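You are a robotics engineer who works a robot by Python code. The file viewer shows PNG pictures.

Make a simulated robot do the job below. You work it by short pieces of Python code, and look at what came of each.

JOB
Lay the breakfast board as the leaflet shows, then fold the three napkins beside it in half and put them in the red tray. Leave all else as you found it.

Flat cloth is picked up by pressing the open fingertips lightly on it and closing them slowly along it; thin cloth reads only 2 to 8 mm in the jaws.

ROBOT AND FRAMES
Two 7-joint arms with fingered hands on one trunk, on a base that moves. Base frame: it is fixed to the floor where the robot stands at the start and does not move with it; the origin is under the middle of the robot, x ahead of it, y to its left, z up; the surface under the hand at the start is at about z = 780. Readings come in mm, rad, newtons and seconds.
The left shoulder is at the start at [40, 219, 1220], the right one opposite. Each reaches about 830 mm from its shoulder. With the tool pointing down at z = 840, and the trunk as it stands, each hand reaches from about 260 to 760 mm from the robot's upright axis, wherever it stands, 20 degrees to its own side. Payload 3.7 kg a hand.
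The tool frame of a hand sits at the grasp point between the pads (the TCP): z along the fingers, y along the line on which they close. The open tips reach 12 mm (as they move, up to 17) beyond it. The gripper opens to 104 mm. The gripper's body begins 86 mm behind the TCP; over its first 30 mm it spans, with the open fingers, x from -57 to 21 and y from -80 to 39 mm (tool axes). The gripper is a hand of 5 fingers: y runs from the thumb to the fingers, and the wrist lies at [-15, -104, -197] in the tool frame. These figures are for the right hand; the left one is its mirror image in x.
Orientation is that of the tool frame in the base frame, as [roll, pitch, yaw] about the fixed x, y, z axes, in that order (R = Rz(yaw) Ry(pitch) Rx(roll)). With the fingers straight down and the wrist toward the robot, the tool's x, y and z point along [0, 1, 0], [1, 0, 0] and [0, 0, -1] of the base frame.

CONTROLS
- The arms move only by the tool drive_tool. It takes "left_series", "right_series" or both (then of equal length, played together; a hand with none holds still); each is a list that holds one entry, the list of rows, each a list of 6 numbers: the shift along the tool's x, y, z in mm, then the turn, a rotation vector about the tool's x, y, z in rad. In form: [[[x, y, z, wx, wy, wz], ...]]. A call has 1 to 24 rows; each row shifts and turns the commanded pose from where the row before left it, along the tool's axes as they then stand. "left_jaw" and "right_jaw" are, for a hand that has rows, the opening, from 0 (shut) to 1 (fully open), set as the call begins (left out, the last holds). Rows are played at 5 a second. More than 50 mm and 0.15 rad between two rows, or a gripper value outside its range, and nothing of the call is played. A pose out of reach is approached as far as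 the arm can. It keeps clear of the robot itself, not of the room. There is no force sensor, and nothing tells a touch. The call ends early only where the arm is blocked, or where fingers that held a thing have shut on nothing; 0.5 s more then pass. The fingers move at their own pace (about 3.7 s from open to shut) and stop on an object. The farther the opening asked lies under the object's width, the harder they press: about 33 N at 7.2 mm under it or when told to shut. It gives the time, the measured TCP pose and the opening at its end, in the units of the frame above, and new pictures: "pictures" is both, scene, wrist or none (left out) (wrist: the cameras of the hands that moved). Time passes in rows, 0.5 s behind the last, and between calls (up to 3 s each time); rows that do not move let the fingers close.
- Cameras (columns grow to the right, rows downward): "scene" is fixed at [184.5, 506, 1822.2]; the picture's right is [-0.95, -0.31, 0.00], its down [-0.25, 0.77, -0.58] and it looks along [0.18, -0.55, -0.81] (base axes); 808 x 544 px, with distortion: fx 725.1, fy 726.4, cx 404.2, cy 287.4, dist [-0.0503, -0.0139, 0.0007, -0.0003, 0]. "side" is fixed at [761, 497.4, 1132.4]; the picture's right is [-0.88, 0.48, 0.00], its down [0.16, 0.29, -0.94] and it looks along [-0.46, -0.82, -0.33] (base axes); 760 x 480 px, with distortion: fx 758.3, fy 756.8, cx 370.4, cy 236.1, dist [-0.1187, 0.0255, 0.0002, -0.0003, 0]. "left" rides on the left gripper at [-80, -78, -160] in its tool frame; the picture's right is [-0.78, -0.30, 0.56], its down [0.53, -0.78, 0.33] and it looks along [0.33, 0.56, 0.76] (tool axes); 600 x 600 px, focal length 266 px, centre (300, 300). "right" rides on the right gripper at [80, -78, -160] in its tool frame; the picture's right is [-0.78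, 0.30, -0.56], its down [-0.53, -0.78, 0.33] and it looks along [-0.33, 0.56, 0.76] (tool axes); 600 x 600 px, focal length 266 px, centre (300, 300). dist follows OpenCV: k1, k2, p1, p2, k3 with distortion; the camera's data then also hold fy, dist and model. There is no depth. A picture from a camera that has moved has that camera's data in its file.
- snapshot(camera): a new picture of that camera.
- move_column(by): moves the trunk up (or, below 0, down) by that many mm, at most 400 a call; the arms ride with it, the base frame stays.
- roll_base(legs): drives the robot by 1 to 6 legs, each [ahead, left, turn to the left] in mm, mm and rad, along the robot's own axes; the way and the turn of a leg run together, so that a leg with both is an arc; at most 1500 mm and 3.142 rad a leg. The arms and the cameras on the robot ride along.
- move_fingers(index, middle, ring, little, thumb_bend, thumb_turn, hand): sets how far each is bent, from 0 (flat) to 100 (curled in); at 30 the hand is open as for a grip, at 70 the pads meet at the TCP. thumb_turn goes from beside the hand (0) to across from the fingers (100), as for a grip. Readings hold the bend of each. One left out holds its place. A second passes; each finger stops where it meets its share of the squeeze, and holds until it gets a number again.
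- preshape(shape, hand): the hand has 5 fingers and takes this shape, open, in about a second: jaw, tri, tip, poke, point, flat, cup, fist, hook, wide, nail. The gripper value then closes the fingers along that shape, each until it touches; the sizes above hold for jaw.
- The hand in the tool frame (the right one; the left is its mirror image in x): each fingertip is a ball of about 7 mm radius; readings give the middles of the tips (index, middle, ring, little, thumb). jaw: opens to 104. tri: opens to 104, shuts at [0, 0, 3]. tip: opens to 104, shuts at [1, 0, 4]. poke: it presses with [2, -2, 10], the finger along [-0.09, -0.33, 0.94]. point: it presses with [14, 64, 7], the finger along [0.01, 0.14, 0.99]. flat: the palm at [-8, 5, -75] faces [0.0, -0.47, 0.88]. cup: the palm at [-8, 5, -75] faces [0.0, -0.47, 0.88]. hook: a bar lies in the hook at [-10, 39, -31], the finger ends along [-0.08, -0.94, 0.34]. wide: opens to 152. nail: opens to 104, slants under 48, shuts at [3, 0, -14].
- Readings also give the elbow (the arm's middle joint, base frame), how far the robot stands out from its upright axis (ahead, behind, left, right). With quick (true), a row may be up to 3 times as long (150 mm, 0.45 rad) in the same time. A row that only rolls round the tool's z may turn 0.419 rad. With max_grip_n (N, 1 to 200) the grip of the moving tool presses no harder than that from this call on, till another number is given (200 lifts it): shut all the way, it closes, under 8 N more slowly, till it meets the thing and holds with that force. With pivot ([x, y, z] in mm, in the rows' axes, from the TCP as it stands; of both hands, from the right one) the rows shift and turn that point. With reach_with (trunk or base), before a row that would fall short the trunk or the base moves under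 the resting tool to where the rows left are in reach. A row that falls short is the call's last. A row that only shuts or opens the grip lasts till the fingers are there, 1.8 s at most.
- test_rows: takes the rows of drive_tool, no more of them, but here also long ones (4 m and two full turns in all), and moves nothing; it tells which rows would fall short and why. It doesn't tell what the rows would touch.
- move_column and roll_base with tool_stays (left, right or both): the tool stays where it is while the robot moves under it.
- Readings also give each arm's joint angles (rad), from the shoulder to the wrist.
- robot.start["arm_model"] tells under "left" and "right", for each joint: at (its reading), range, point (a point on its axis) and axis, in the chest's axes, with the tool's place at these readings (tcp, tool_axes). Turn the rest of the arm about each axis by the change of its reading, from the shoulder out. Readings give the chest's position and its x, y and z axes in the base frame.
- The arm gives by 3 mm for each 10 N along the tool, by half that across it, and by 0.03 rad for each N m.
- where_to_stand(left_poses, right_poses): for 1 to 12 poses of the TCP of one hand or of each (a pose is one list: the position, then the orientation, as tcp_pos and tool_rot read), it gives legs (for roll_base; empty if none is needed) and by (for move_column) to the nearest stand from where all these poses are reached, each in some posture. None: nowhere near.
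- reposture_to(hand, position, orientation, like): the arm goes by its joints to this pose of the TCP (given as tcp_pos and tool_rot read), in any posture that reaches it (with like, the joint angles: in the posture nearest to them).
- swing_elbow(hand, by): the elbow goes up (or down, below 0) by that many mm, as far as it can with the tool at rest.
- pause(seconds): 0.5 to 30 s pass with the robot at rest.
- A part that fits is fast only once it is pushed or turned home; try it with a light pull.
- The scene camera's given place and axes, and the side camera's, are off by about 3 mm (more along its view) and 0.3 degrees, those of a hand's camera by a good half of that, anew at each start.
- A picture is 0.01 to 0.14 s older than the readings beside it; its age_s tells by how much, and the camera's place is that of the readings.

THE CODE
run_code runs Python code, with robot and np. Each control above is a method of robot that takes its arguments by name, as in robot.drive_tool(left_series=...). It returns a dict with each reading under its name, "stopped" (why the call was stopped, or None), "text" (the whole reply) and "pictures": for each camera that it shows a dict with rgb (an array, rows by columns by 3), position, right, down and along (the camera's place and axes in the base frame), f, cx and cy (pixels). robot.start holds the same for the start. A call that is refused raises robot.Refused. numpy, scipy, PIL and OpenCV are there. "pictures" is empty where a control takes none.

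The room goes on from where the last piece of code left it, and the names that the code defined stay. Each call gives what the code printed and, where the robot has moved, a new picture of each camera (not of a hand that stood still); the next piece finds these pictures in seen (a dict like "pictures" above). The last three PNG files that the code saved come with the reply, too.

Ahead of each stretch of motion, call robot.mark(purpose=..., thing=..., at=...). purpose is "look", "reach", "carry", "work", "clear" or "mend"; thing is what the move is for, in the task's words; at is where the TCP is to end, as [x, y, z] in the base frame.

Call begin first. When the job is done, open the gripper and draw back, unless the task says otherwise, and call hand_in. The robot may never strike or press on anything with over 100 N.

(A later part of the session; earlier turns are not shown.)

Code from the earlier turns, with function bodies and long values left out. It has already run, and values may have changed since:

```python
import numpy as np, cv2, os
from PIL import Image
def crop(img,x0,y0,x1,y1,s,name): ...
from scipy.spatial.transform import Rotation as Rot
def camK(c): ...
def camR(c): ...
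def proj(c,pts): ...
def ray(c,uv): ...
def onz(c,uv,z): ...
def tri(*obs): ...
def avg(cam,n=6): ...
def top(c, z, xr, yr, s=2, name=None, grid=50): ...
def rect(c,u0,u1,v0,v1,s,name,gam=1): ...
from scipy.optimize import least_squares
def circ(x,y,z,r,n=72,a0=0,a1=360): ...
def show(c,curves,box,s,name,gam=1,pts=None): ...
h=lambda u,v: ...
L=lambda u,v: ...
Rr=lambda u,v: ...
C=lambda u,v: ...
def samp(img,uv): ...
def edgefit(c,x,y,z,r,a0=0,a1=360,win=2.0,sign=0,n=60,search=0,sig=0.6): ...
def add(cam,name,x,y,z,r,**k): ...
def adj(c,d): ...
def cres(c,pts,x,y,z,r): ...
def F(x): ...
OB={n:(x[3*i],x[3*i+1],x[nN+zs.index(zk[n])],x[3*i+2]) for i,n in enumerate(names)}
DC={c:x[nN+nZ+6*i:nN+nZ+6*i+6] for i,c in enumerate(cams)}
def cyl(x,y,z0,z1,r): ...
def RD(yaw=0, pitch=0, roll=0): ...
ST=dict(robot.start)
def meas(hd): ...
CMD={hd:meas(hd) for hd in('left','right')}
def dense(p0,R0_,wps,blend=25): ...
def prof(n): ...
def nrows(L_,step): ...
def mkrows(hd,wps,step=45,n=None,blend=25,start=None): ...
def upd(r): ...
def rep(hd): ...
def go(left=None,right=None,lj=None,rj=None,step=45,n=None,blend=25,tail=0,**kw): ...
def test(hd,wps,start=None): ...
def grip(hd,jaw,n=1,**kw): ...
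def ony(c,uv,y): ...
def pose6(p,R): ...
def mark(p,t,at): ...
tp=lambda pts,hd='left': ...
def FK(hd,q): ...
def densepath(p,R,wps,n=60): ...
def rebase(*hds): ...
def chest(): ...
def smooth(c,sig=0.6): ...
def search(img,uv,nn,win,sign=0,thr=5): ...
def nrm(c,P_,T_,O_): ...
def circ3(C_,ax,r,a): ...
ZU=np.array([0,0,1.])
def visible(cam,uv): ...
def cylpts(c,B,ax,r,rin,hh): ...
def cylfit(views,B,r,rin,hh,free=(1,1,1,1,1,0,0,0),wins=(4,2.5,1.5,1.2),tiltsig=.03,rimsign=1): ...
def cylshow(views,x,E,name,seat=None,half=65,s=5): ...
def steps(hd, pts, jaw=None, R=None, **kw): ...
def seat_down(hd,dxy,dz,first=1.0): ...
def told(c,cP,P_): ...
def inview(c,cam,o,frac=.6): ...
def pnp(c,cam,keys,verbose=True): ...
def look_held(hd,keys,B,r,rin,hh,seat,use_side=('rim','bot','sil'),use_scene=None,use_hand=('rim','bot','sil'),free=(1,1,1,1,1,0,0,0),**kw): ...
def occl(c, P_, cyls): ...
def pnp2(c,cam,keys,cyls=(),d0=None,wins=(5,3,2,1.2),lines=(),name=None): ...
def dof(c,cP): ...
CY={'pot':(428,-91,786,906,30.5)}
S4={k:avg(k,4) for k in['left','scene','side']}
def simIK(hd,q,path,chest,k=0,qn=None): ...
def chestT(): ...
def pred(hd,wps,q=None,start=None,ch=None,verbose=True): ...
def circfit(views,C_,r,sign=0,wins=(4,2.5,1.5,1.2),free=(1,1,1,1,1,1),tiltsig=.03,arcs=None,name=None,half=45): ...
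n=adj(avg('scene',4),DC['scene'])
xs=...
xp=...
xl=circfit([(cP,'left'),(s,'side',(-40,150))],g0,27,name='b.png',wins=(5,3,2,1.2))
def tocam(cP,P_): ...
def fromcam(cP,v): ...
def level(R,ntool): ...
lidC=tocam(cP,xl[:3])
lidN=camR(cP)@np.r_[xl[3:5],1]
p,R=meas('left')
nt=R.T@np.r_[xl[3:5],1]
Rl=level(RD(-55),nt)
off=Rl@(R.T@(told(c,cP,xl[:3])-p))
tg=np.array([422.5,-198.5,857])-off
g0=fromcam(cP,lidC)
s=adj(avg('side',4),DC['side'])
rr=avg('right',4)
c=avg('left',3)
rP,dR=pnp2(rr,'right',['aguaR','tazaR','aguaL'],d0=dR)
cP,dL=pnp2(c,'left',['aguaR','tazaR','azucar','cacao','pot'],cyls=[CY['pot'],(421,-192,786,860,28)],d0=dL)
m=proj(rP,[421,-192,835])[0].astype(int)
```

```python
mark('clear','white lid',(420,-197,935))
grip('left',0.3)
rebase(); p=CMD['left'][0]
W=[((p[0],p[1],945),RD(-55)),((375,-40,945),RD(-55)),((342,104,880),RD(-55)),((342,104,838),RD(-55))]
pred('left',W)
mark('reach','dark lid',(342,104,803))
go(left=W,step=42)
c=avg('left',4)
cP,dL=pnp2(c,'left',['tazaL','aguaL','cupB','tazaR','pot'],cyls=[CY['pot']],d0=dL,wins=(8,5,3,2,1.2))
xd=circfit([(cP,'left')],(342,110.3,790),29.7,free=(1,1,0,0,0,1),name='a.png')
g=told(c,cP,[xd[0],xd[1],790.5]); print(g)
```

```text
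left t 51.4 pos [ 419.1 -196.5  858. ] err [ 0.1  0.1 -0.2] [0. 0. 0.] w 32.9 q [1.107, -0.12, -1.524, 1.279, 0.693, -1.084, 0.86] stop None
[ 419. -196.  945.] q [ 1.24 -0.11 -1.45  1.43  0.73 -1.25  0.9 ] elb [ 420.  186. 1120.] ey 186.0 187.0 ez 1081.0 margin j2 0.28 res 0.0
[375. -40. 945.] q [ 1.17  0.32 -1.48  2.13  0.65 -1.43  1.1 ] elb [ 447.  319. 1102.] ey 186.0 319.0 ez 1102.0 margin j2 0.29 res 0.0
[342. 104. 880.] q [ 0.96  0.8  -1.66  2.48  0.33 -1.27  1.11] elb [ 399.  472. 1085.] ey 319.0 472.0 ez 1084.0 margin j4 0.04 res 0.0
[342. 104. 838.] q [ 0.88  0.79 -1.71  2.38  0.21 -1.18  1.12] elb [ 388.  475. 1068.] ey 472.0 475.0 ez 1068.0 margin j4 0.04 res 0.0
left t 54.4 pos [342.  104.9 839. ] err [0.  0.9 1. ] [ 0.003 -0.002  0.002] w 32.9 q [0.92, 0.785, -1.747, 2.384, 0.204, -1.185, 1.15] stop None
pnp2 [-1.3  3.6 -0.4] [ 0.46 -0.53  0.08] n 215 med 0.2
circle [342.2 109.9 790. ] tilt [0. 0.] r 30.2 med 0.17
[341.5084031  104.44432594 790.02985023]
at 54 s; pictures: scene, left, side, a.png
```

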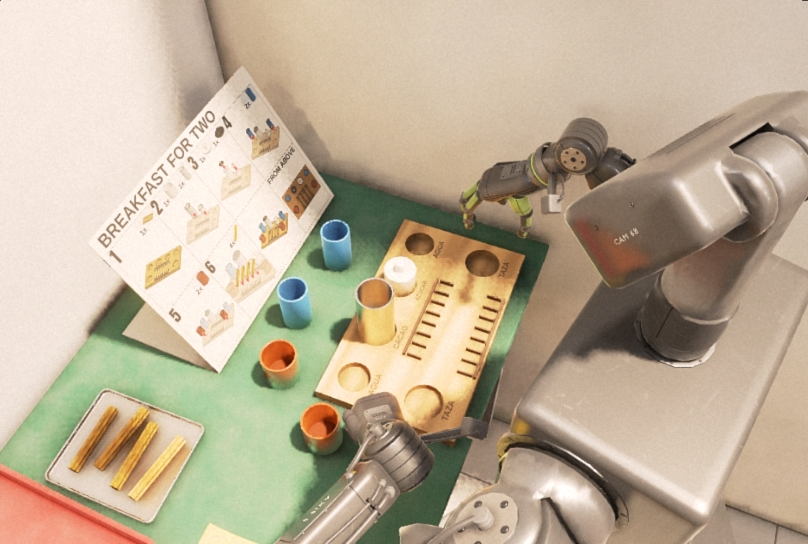

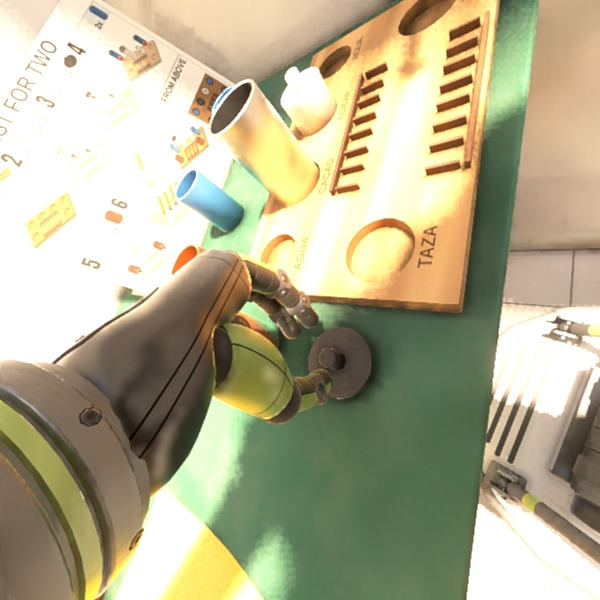

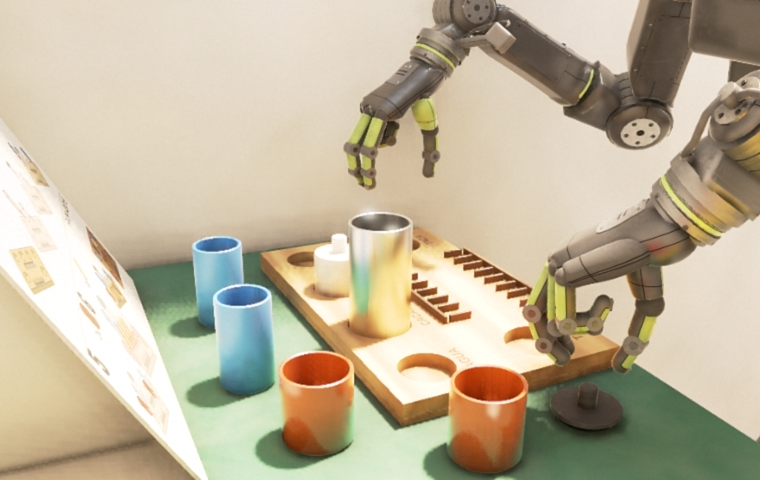

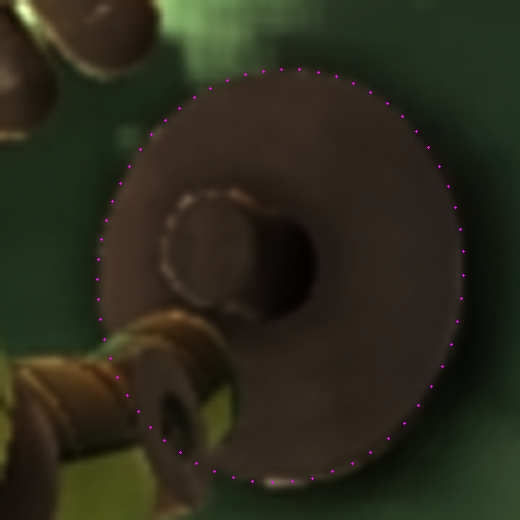

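```python
rebase()
go(left=[((g[0],g[1],g[2]+12.5),None)],step=15,lj=0.28)
grip('left',0.0,max_grip_n=10); print(ST['left_fingertips'])
mark('carry','dark lid',(428,-95,926))
rebase(); p=CMD['left'][0]
Rl=level(RD(-55),np.array([nt[0]*.5,nt[1]*.5,-1]))
go(left=[((p[0],p[1],850),None),((365,30,910),None),((410,-55,955),Rl),((427.5,-95,952),Rl),((427.5,-95,940),Rl)],step=38,blend=20)
c=avg('left',4); s=adj(avg('side',4),DC['side']); rr=avg('right',4)
cP,dL=pnp2(c,'left',['aguaR','tazaR','tazaL','aguaL','glassR','azucar','cacao','cupB'],cyls=[CY['pot'],(421,-192,786,860,28)],d0=dL,wins=(8,5,3,2,1.2))
g0=fromcam(cP,lidC); print(g0,camR(cP).T@lidN)
xl2=circfit([(cP,'left'),(s,'side',(-30,140))],g0,29.7,name='b.png',wins=(4,3,2,1.2))
crop(s['rgb'],335,165,425,255,8,'a.png')
```

```text
left t 55.5 pos [340.4 104.2 803.5] err [-1.1 -0.2  1. ] [-0.001  0.001 -0.   ] w 28.6 q [0.866, 0.768, -1.791, 2.292, 0.112, -1.114, 1.176] stop None
left t 57.2 pos [340.  104.6 803.5] err [-1.5  0.2  1. ] [-0.001  0.001 -0.   ] w 5.7 q [0.866, 0.768, -1.791, 2.292, 0.115, -1.114, 1.175] stop None
[[-9.0, 7.4, 4.4], [8.0, 10.9, 4.0], [23.4, -7.1, -60.1], [35.6, -8.6, -65.7], [0.0, -12.0, 3.3]]
left t 59.9 pos [428.3 -95.3 938.4] err [ 0.8 -0.3 -1.6] [-0.001 -0.    -0.   ] w 6.0 q [1.241, 0.211, -1.484, 1.801, 0.775, -1.264, 0.963] stop None
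pnp2 [ 0.1  2.3 -0.7] [ 0.57 -0.52  0.09] n 425 med 0.19
[429.58183227 -90.5792653  923.32945115] [-0.0321369   0.01086062  1.00182282]
circle [430.7 -90.9 924.5] tilt [ 0.008 -0.075] r 30.6 med 0.19
at 60 s; pictures: scene, left, side, b.png, a.png
```

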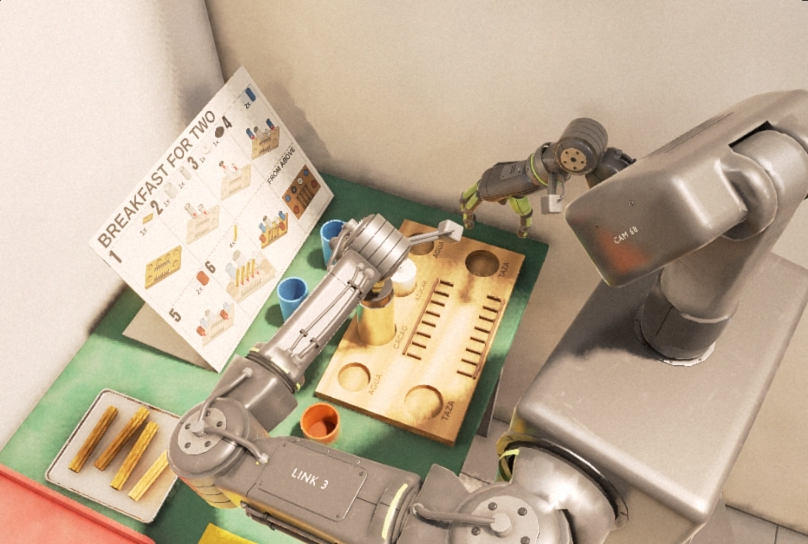

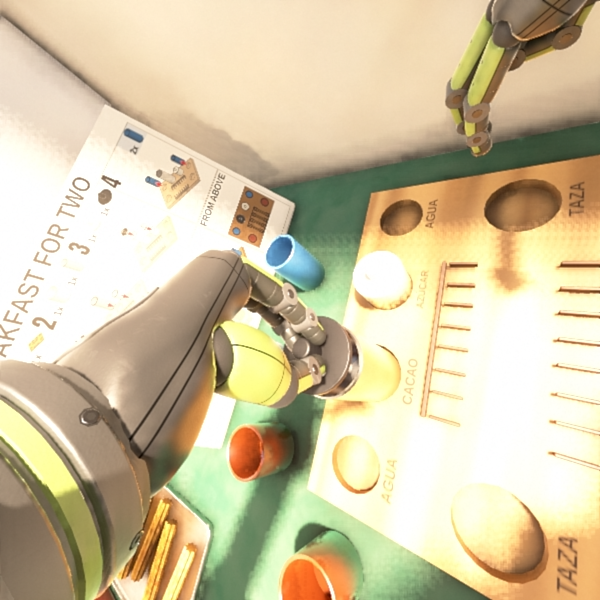

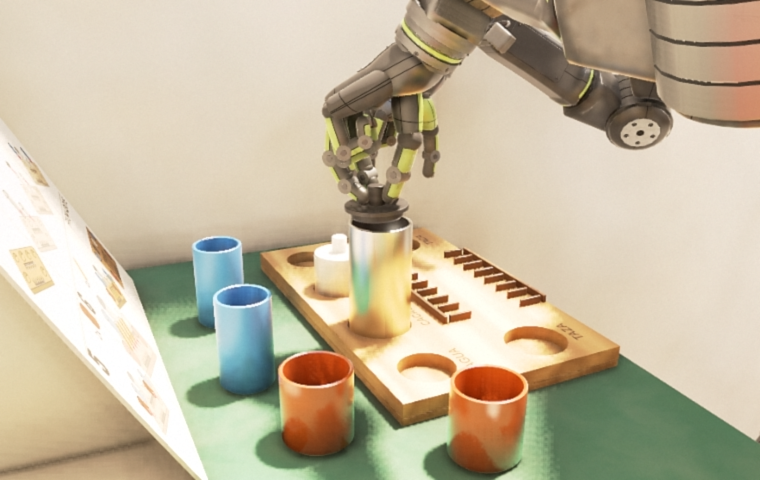

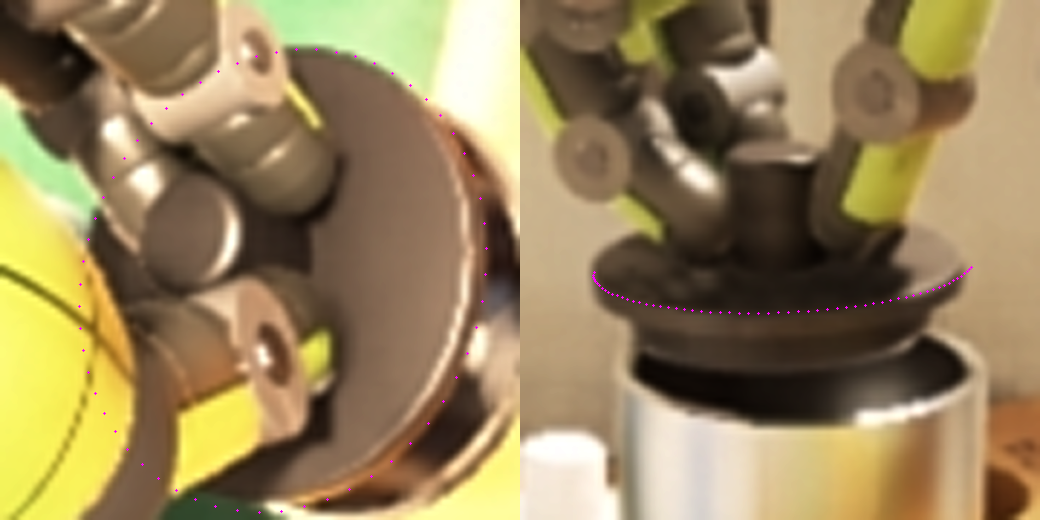

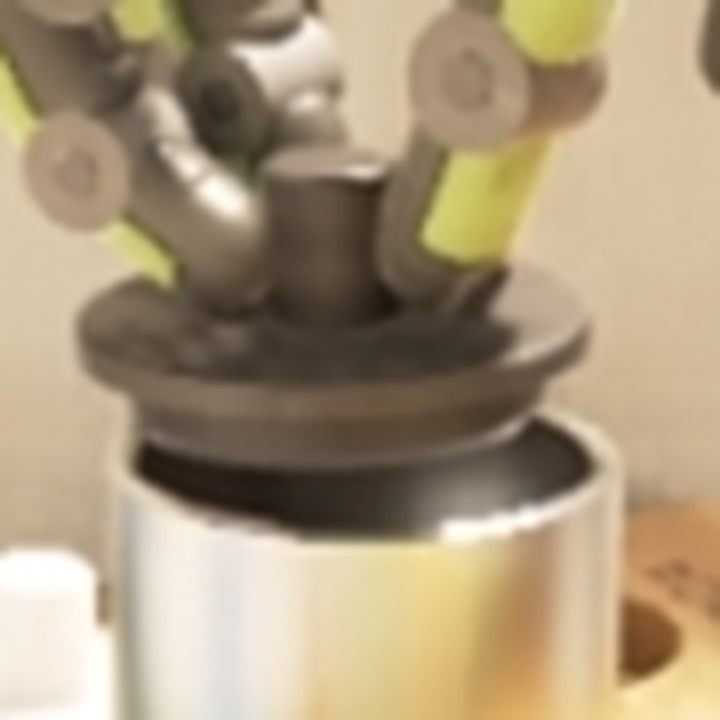

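```python
seat_down('left',(-3.5,1.7),14.0)
s=avg('side',4); c=avg('left',3)
crop(s['rgb'],335,165,425,255,8,'a.png'); crop(c['rgb'],270,300,380,410,6,'b.png')
```

```text
left t 61.3 pos [425.  -93.4 925.1] err [0.2 0.2 0.7] [0. 0. 0.] w 5.9 q [1.215, 0.216, -1.501, 1.805, 0.74, -1.25, 0.974] stop None
at 61 s; pictures: scene, left, side, a.png, b.png
```

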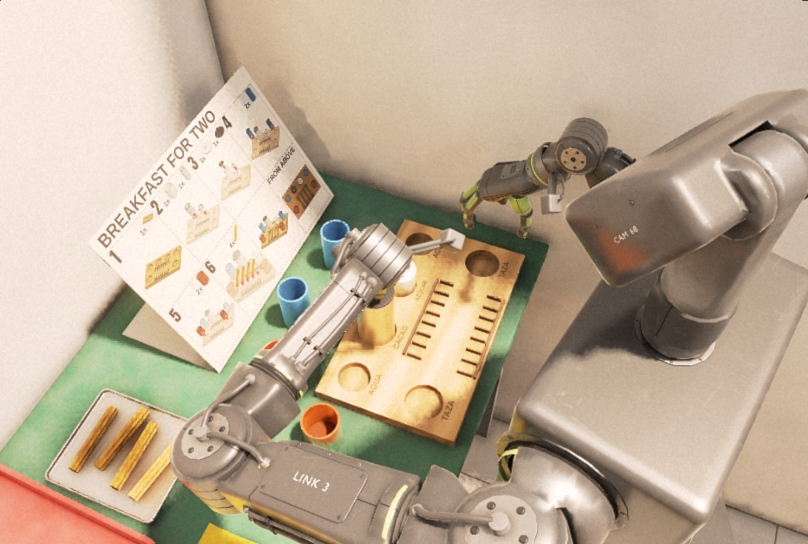

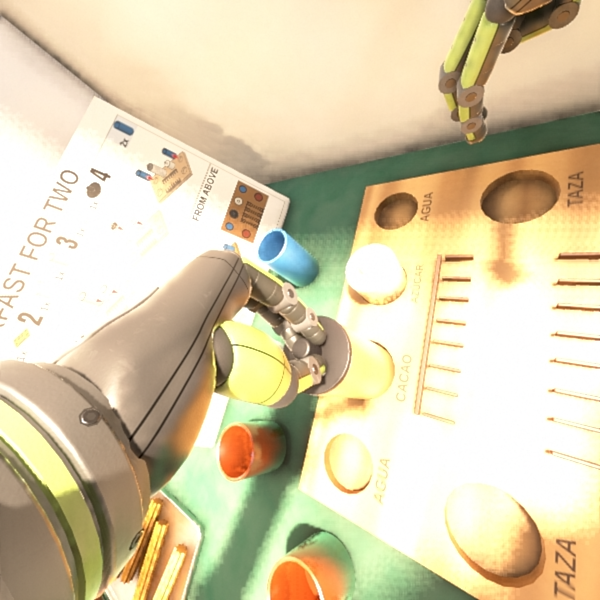

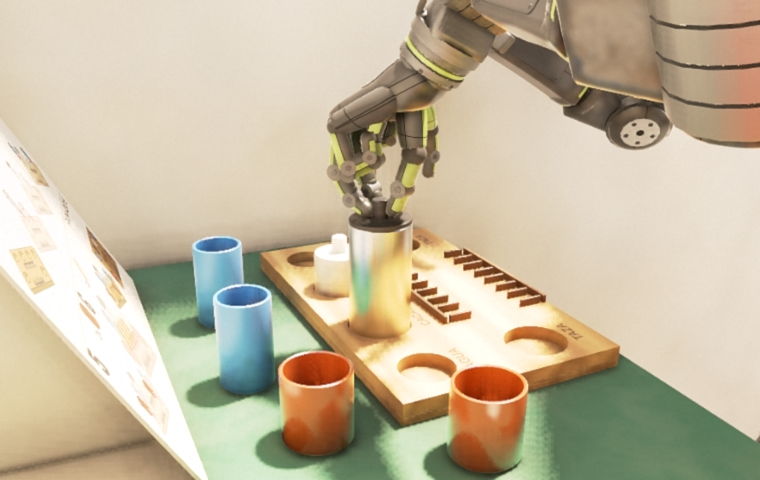

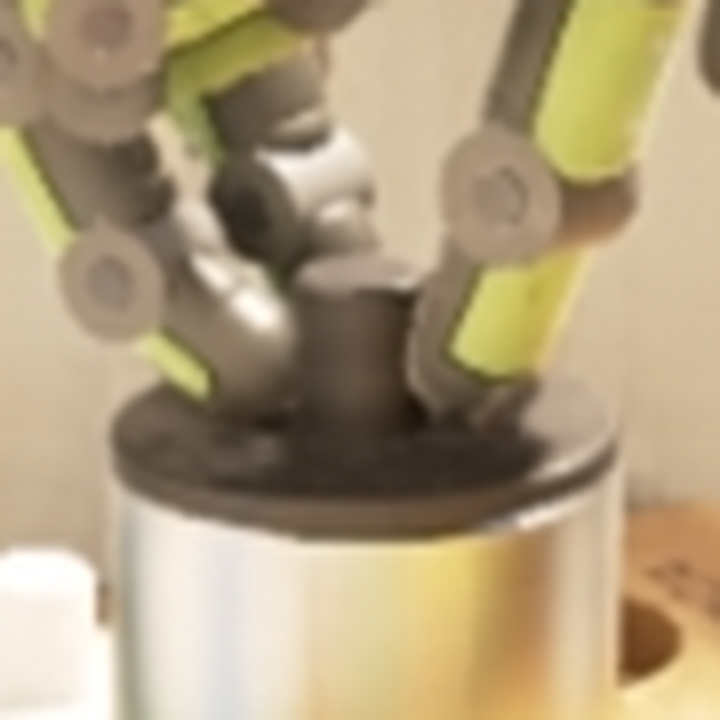

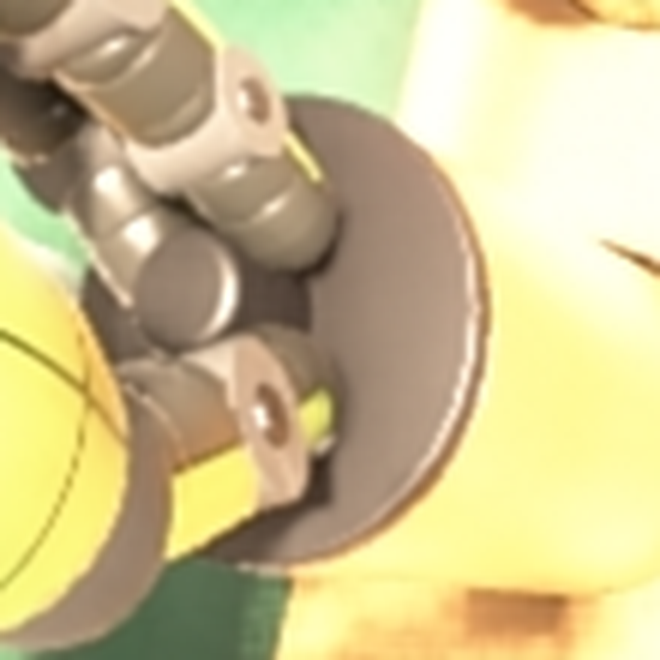

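```python
mark('clear','dark lid',(425,-93,960))
grip('left',0.32)
rebase(); p=CMD['left'][0]
W=[((p[0],p[1],965),RD(-55)),((560,-88,950),RD(-35)),((569,-89,893),RD(-30))]
pred('left',W)
mark('reach','blue glass',(569,-89,850))
go(left=W,step=40,lj=0.7)
CY['pot']=(428,-90,786,930,30.5); CY['sugar']=(421,-192,786,850,28)
c=avg('left',4)
cP,dL=pnp2(c,'left',['aguaR','glassR','glassL','aguaL','cupA'],cyls=[CY['pot'],CY['sugar']],d0=dL,wins=(8,5,3,2,1.2))
g=told(c,cP,OB['glassL'][:3]); print(g)
```

```text
left t 62.8 pos [425.2 -93.7 925. ] err [ 0.4 -0.1  0.6] [0. 0. 0.] w 32.0 q [1.215, 0.216, -1.501, 1.803, 0.74, -1.25, 0.972] stop None
[425. -94. 965.] q [ 1.28  0.21 -1.46  1.85  0.78 -1.31  0.98] elb [ 455.  282. 1132.] ey 282.0 285.0 ez 1112.0 margin j2 0.61 res 0.0
[560. -88. 950.] q [ 1.29  0.19 -1.42  1.46  0.75 -1.25  1.  ] elb [ 455.  276. 1135.] ey 276.0 286.0 ez 1132.0 margin j2 0.60 res 0.0
[569. -89. 893.] q [ 1.2   0.15 -1.47  1.36  0.64 -1.19  1.09] elb [ 444.  266. 1108.] ey 266.0 276.0 ez 1108.0 margin j2 0.56 res 0.0
left t 64.9 pos [568.6 -89.6 892.6] err [-0.4 -0.6 -0.4] [ 0.002 -0.    -0.003] w 74.0 q [1.21, 0.157, -1.48, 1.368, 0.648, -1.189, 1.098] stop None
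pnp2 [ 2.7  3.3 -0.5] [ 0.6  -0.06  0.13] n 215 med 0.22
[566.74168042 -88.80198675 864.45089062]
at 65 s; pictures: scene, left, side
```

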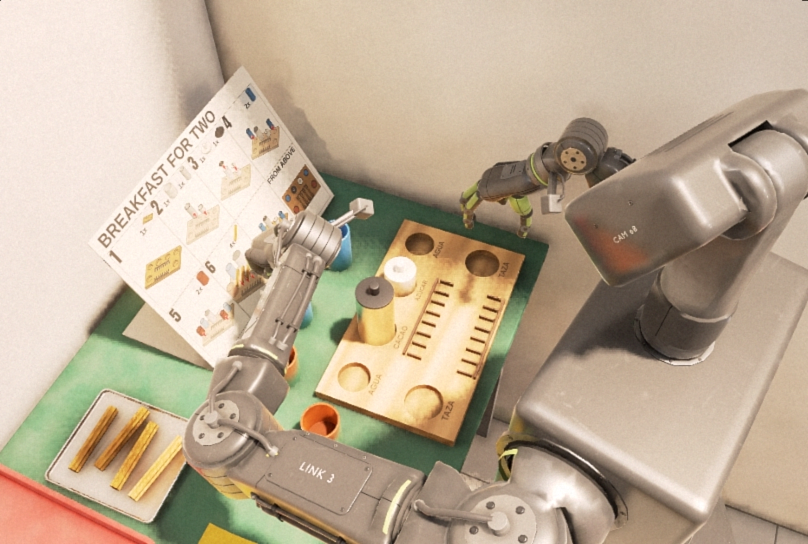

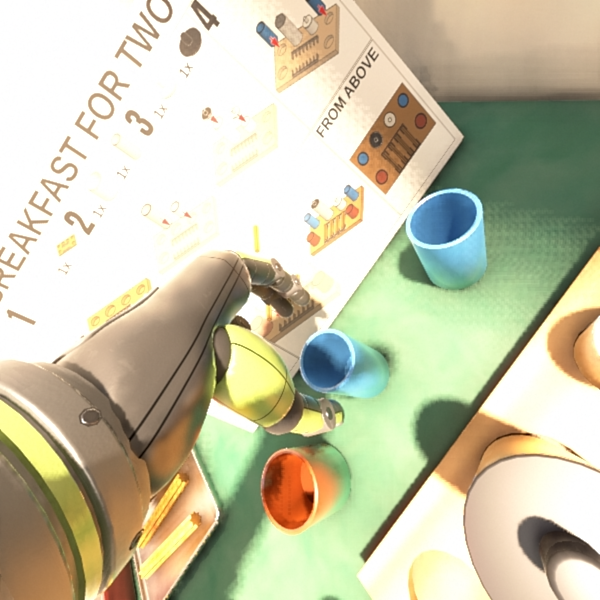

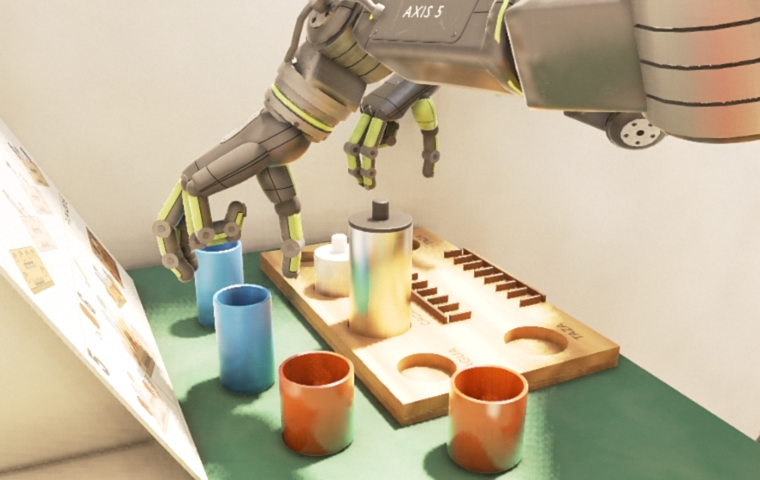

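```python
rebase()
go(left=[((g[0],g[1],876),None),((g[0],g[1],g[2]-14),None)],step=20,lj=0.66)
grip('left',0.0,max_grip_n=12); print(ST['left_fingertips'])
mark('carry','blue glass',(432,-1,857))
rebase(); p=CMD['left'][0]; zg=p[2]
go(left=[((p[0]-2,p[1]+1,zg+42),None),((432.5,-1,zg+42),RD(-30)),((432.5,-1,zg+27),None)],step=36)
def look2(hd,keys,cyls,B,r,rin,hh,seat,extra,free=(1,1,1,1,1,0,0,0),hand=('rim','bot','sil')):
    global dL,dR
    c=avg(hd,4); cP,d=pnp2(c,hd,keys,cyls=cyls,d0=dL if hd=='left' else dR,wins=(8,5,3,2,1.2),name='b.png')
    if hd=='left': dL=d
    else: dR=d
    V=[(cP,hd,hand)]+[(adj(avg(k,4),DC[k]),k,u) for k,u in extra]
    x,E=cylfit(V,B,r,rin,hh,free=free,tiltsig=.02); cylshow(V,x,E,'a.png',seat,half=50)
    print('to seat',(np.array(seat[:3])-x[:3]).round(1)); return x,V
x,V=look2('left',['aguaL','tazaL','cacao','glassR','cupA','cupB'],[CY['pot'],CY['sugar'],(433.6,4.3,807,892,26)],(433.6,4.3,807.5),24.7,21.5,83.5,OB['aguaL'],[('side',('rim','bot','sil'))],free=(1,1,1,1,1,1,1,1))
```

```text
left t 66.1 pos [567.1 -89.1 851. ] err [ 0.4 -0.3  0.5] [-0.001 -0.002 -0.   ] w 69.4 q [1.138, 0.141, -1.504, 1.306, 0.579, -1.117, 1.11] stop None
left t 68.0 pos [567.  -88.9 851. ] err [ 0.3 -0.1  0.5] [-0.001 -0.002 -0.   ] w 41.0 q [1.138, 0.141, -1.504, 1.306, 0.579, -1.117, 1.112] stop None
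[[-9.3, 25.2, 4.2], [9.3, 27.0, 3.8], [24.5, -7.2, -60.1], [35.9, -7.3, -66.4], [0.6, -30.4, 2.5]]
left t 70.1 pos [ 4.320e+02 -6.000e-01  8.781e+02] err [-0.5  0.4  0.1] [ 0.002 -0.    -0.003] w 41.0 q [1.086, 0.389, -1.585, 2.033, 0.44, -1.496, 1.429] stop None
pnp2 [-0.4  3.7 -1.2] [ 0.46 -0.51  0.11] n 252 med 0.28
cyl bottom [431.5   4.2 806.9] tilt [0.011 0.017] r,rin,h [24.6 21.6 84.2] med px 0.31
to seat [ 2.1  0.1 -6.3]
at 70 s; pictures: scene, left, side, b.png, a.png
```

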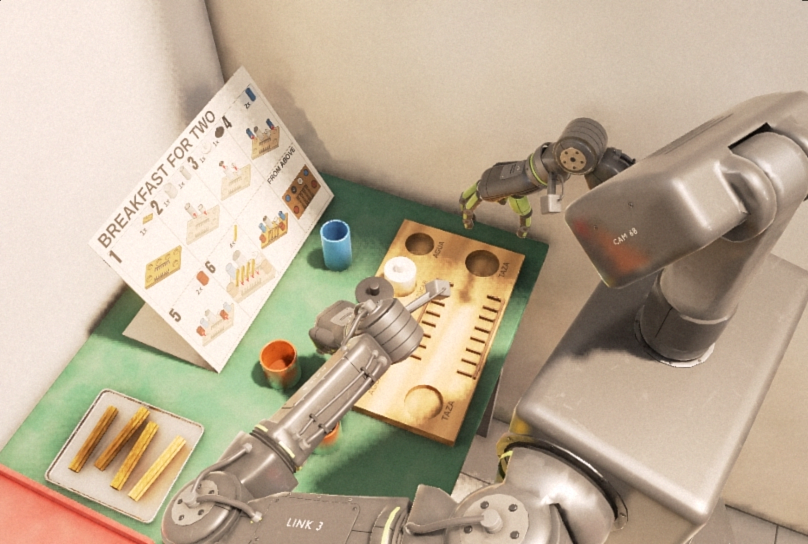

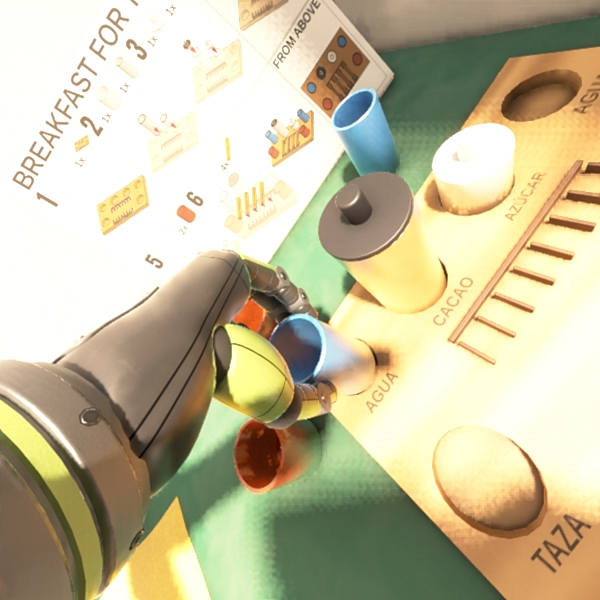

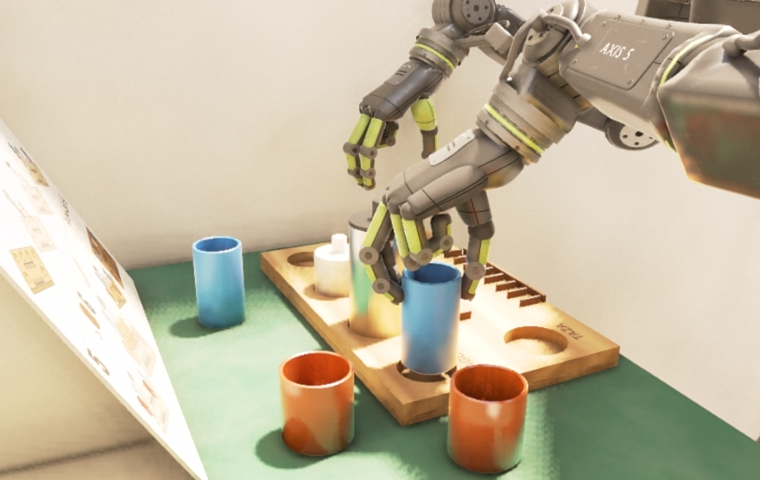

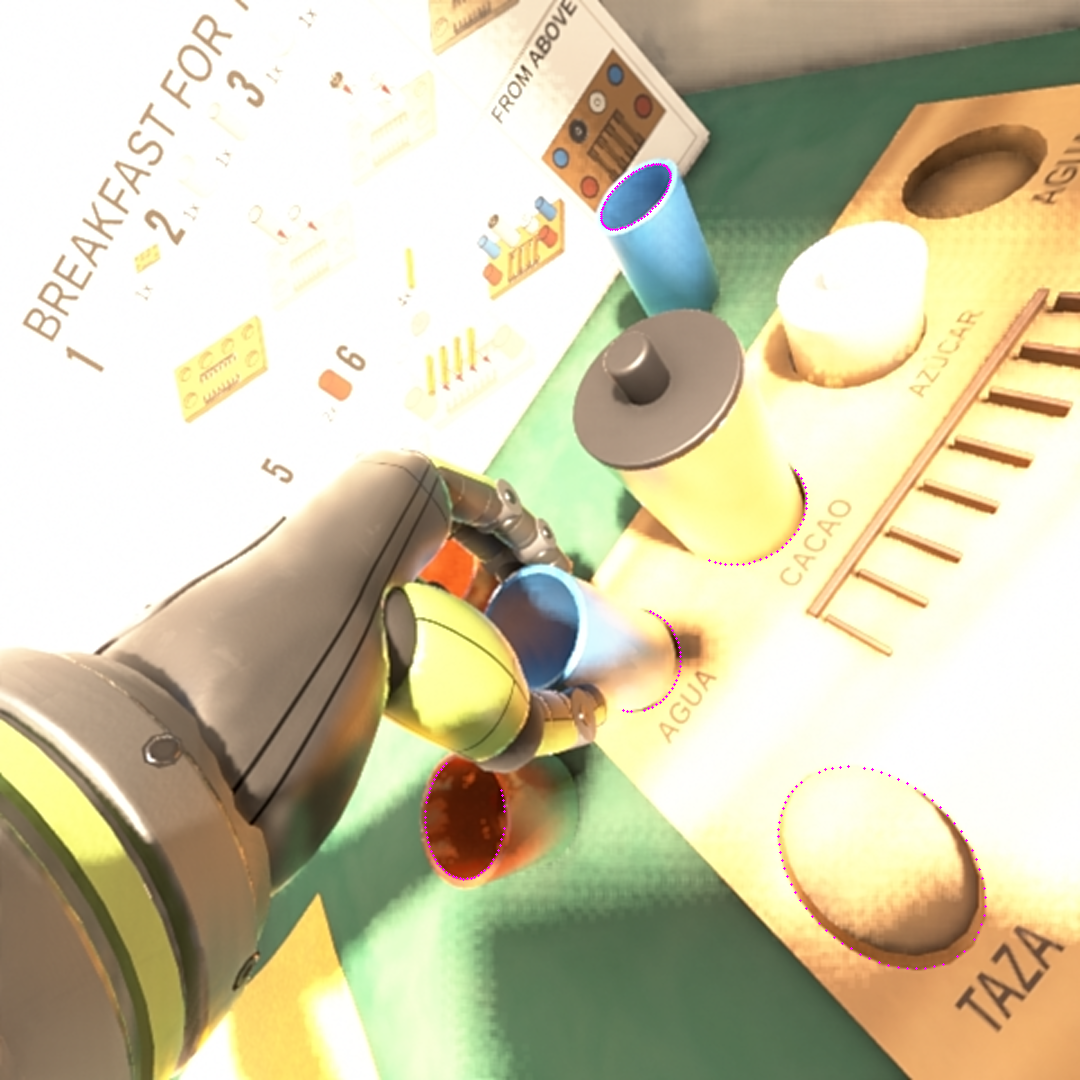

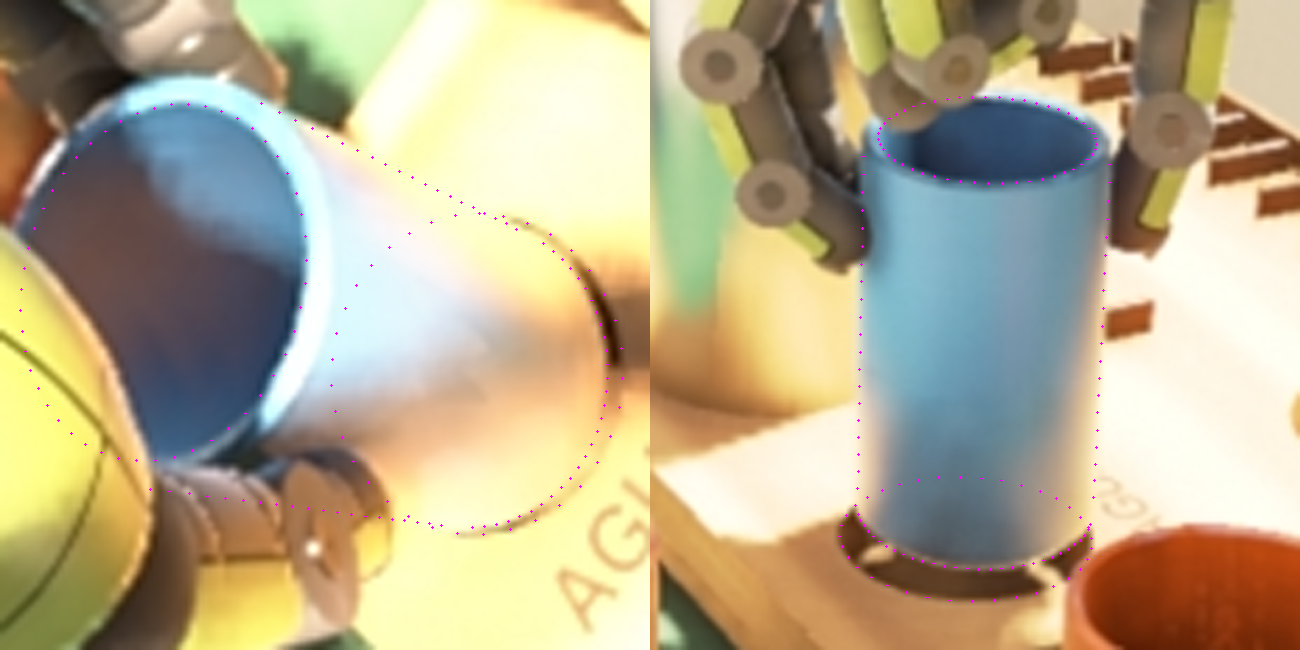

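```python
seat_down('left',(2.1,0.1),19.5)
e=meas('left')[0]-CMD['left'][0]
s=adj(avg('side',3),DC['side']); x,E=cylfit([(s,'side',('rim','sil'))],(433.6,4.3,788),24.6,21.6,84.2,free=(0,0,1,1,1,0,0,0),tiltsig=.02)
assert e[2]<4 and x[2]<792
mark('clear','blue glass',(446,102,900))
grip('left',0.68)
rebase(); p=CMD['left'][0]
go(left=[((p[0],p[1],905),None),((445,102,900),RD(-30)),((445,102,872),RD(-30))],step=40,lj=0.78)
mark('reach','blue glass',(551,-213,851))
rebase()
W=[((450,-270,915),RD(0)),((551,-214,910),RD(0)),((551,-214,893),RD(0))]
go(right=W,step=42,rj=0.7)
c=avg('right',4)
cP,dR=pnp2(c,'right',['aguaR','glassR','cupA','azucar'],cyls=[CY['pot'],CY['sugar']],d0=dR,wins=(10,6,3,2,1.2),name='a.png')
g=told(c,cP,OB['glassR'][:3]); print(g)
```

```text
left t 72.2 pos [ 4.342e+02 -8.000e-01  8.585e+02] err [ 0.1 -0.3 -0.1] [ 0.001 -0.001 -0.   ] w 40.8 q [1.052, 0.389, -1.602, 1.991, 0.4, -1.454, 1.426] stop None
cyl bottom [433.6   4.3 787.6] tilt [0.004 0.002] r,rin,h [24.6 21.6 84.2] med px 0.38
left t 73.5 pos [434.   -0.9 857.7] err [-0.1 -0.4 -0.9] [0. 0. 0.] w 73.5 q [1.051, 0.389, -1.604, 1.993, 0.398, -1.452, 1.428] stop None
left t 76.0 pos [444.6 101.8 872.1] err [-0.4 -0.2  0.1] [-0.001  0.007  0.006] w 83.3 q [1.038, 0.744, -1.588, 2.241, 0.401, -1.365, 1.379] stop None
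right t 79.0 pos [ 550.  -214.5  893.7] err [-1.  -0.5  0.7] [0.002 0.002 0.   ] w 72.5 q [0.571, 0.248, -0.251, 1.573, 0.403, -1.417, -0.017] stop None
pnp2 [ 5.4 -8.5 -3.5] [ 0.47  2.03 -1.26] n 166 med 0.25
[ 551.14419787 -210.81325819  871.11895096]
at 79 s; pictures: scene, right, left, side, a.png
```

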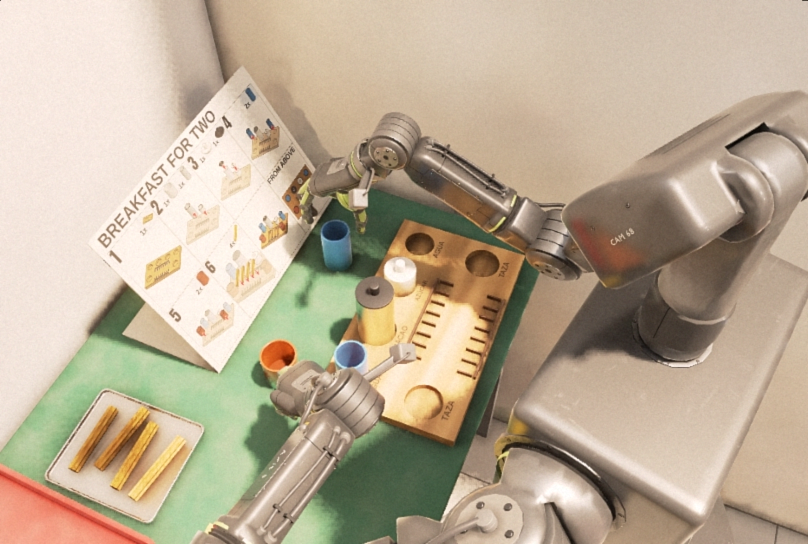

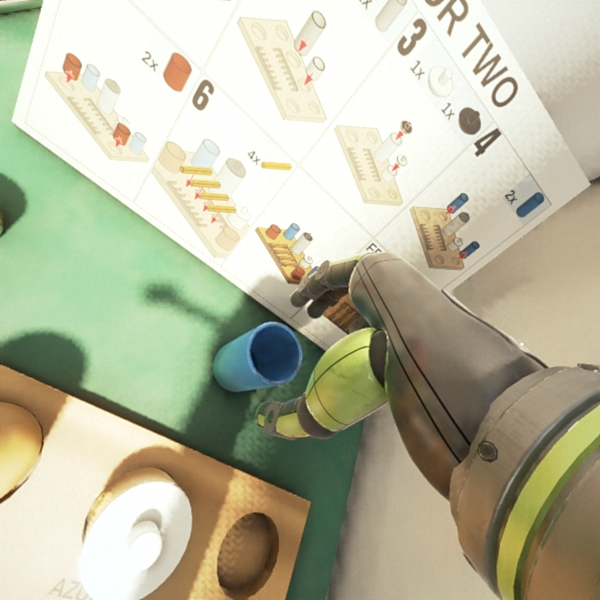

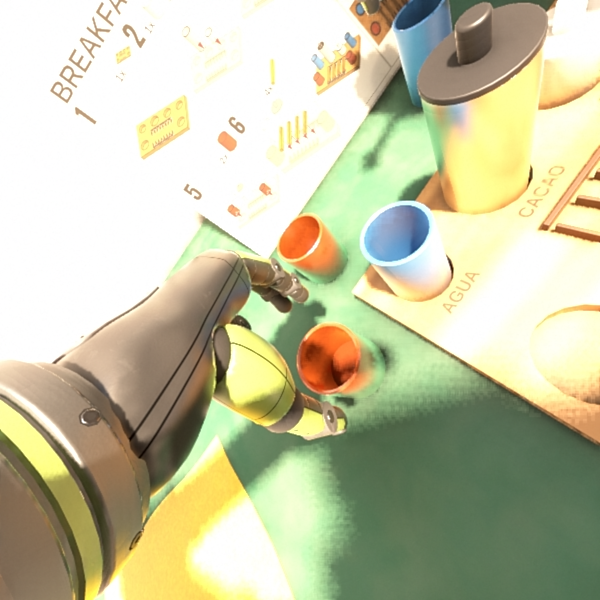

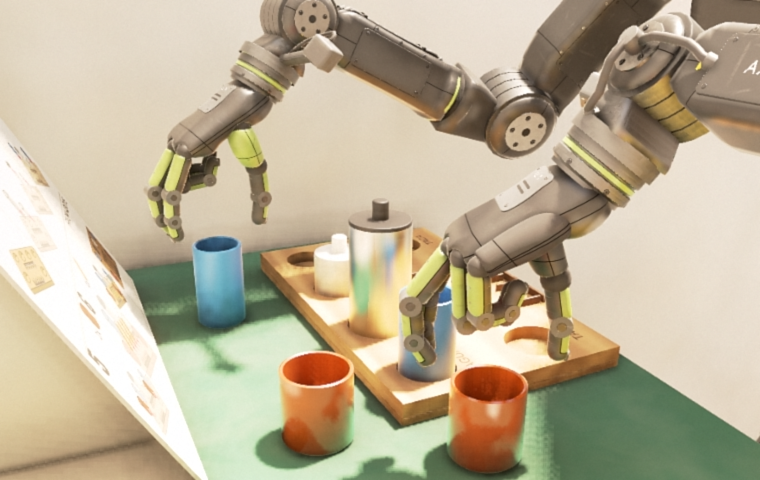

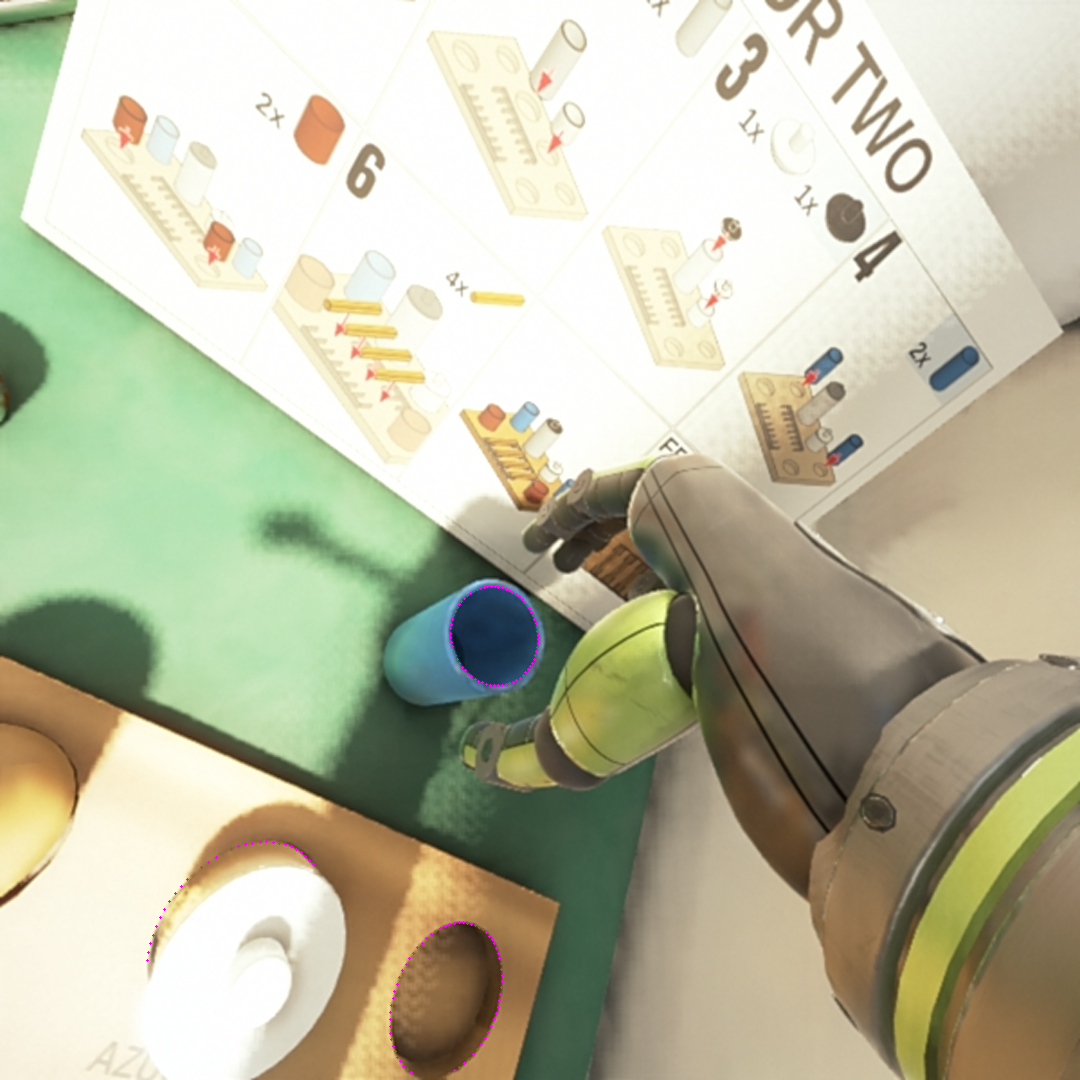

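```python
dR=np.array([-1.5,-2.6,.5,-.001,.008,-.008])
cP,d_=pnp2(c,'right',['aguaR','glassR','cacao'],cyls=[CY['pot'],CY['sugar']],d0=dR,wins=(5,3,2,1.2)); print(told(c,cP,OB['glassR'][:3]))
for z in(863,866,869): print(z,edgefit(c,552,-213,z,21.5,sign=1,search=4)[0])
g=np.r_[edgefit(c,552,-213,866,21.5,sign=1,search=4)[0][:2],865]
rebase()
go(right=[((g[0],g[1],876),None),((g[0],g[1],g[2]-14),None)],step=20,rj=0.66)
grip('right',0.0,max_grip_n=12); print(ST['right_fingertips'])
mark('carry','blue glass',(418.5,-281,857))
rebase(); p=CMD['right'][0]; zg=p[2]
go(right=[((p[0]-2,p[1]-2,zg+42),None),((490,-275,zg+42),None),((418.5,-281,zg+42),RD(0)),((418.5,-281,zg+27),None)],step=36)
x,V=look2('right',['aguaR','tazaR','cacao','azucar'],[CY['pot'],CY['sugar'],(415.5,-286.6,807,892,26)],(415.5,-286.6,807.5),24.6,21.6,84.2,OB['aguaR'],[('side',('rim','bot','sil')),('scene',('bot',))])
```

```text
pnp2 [ 5.  -8.5 -2.8] [ 0.57  1.95 -1.21] n 160 med 0.26
[ 551.30295841 -211.12184821  870.47432294]
863 [ 554.7 -214.2   22.5]
866 [ 553.4 -213.    22.1]
869 [ 552.1 -211.7   21.8]
right t 80.2 pos [ 552.8 -213.6  849.9] err [-0.6 -0.6 -1.1] [ 0.001  0.    -0.   ] w 69.2 q [0.524, 0.236, -0.265, 1.489, 0.387, -1.293, -0.042] stop None
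right t 82.1 pos [ 552.9 -213.5  850.3] err [-0.5 -0.5 -0.7] [ 0.001 -0.    -0.002] w 42.4 q [0.524, 0.236, -0.265, 1.491, 0.386, -1.293, -0.042] stop None
[[8.6, 26.6, 4.1], [-8.9, 27.8, 4.1], [-24.3, -7.1, -60.1], [-36.0, -7.6, -65.1], [0.2, -31.3, 2.7]]
right t 84.2 pos [ 419.1 -281.4  878. ] err [ 0.6 -0.4  0.7] [-0.005 -0.006  0.004] w 42.4 q [0.194, 0.476, 0.009, 1.932, 0.613, -1.435, -0.112] stop None
pnp2 [ 3.1 -9.1 -0.7] [ 1.22  1.84 -0.72] n 149 med 0.3
cyl bottom [ 412.6 -284.4  810.7] tilt [ 0.002 -0.011] r,rin,h [24.6 21.6 84.2] med px 0.34
to seat [  2.8  -2.2 -10.1]
at 84 s; pictures: scene, right, side, b.png, a.png
```

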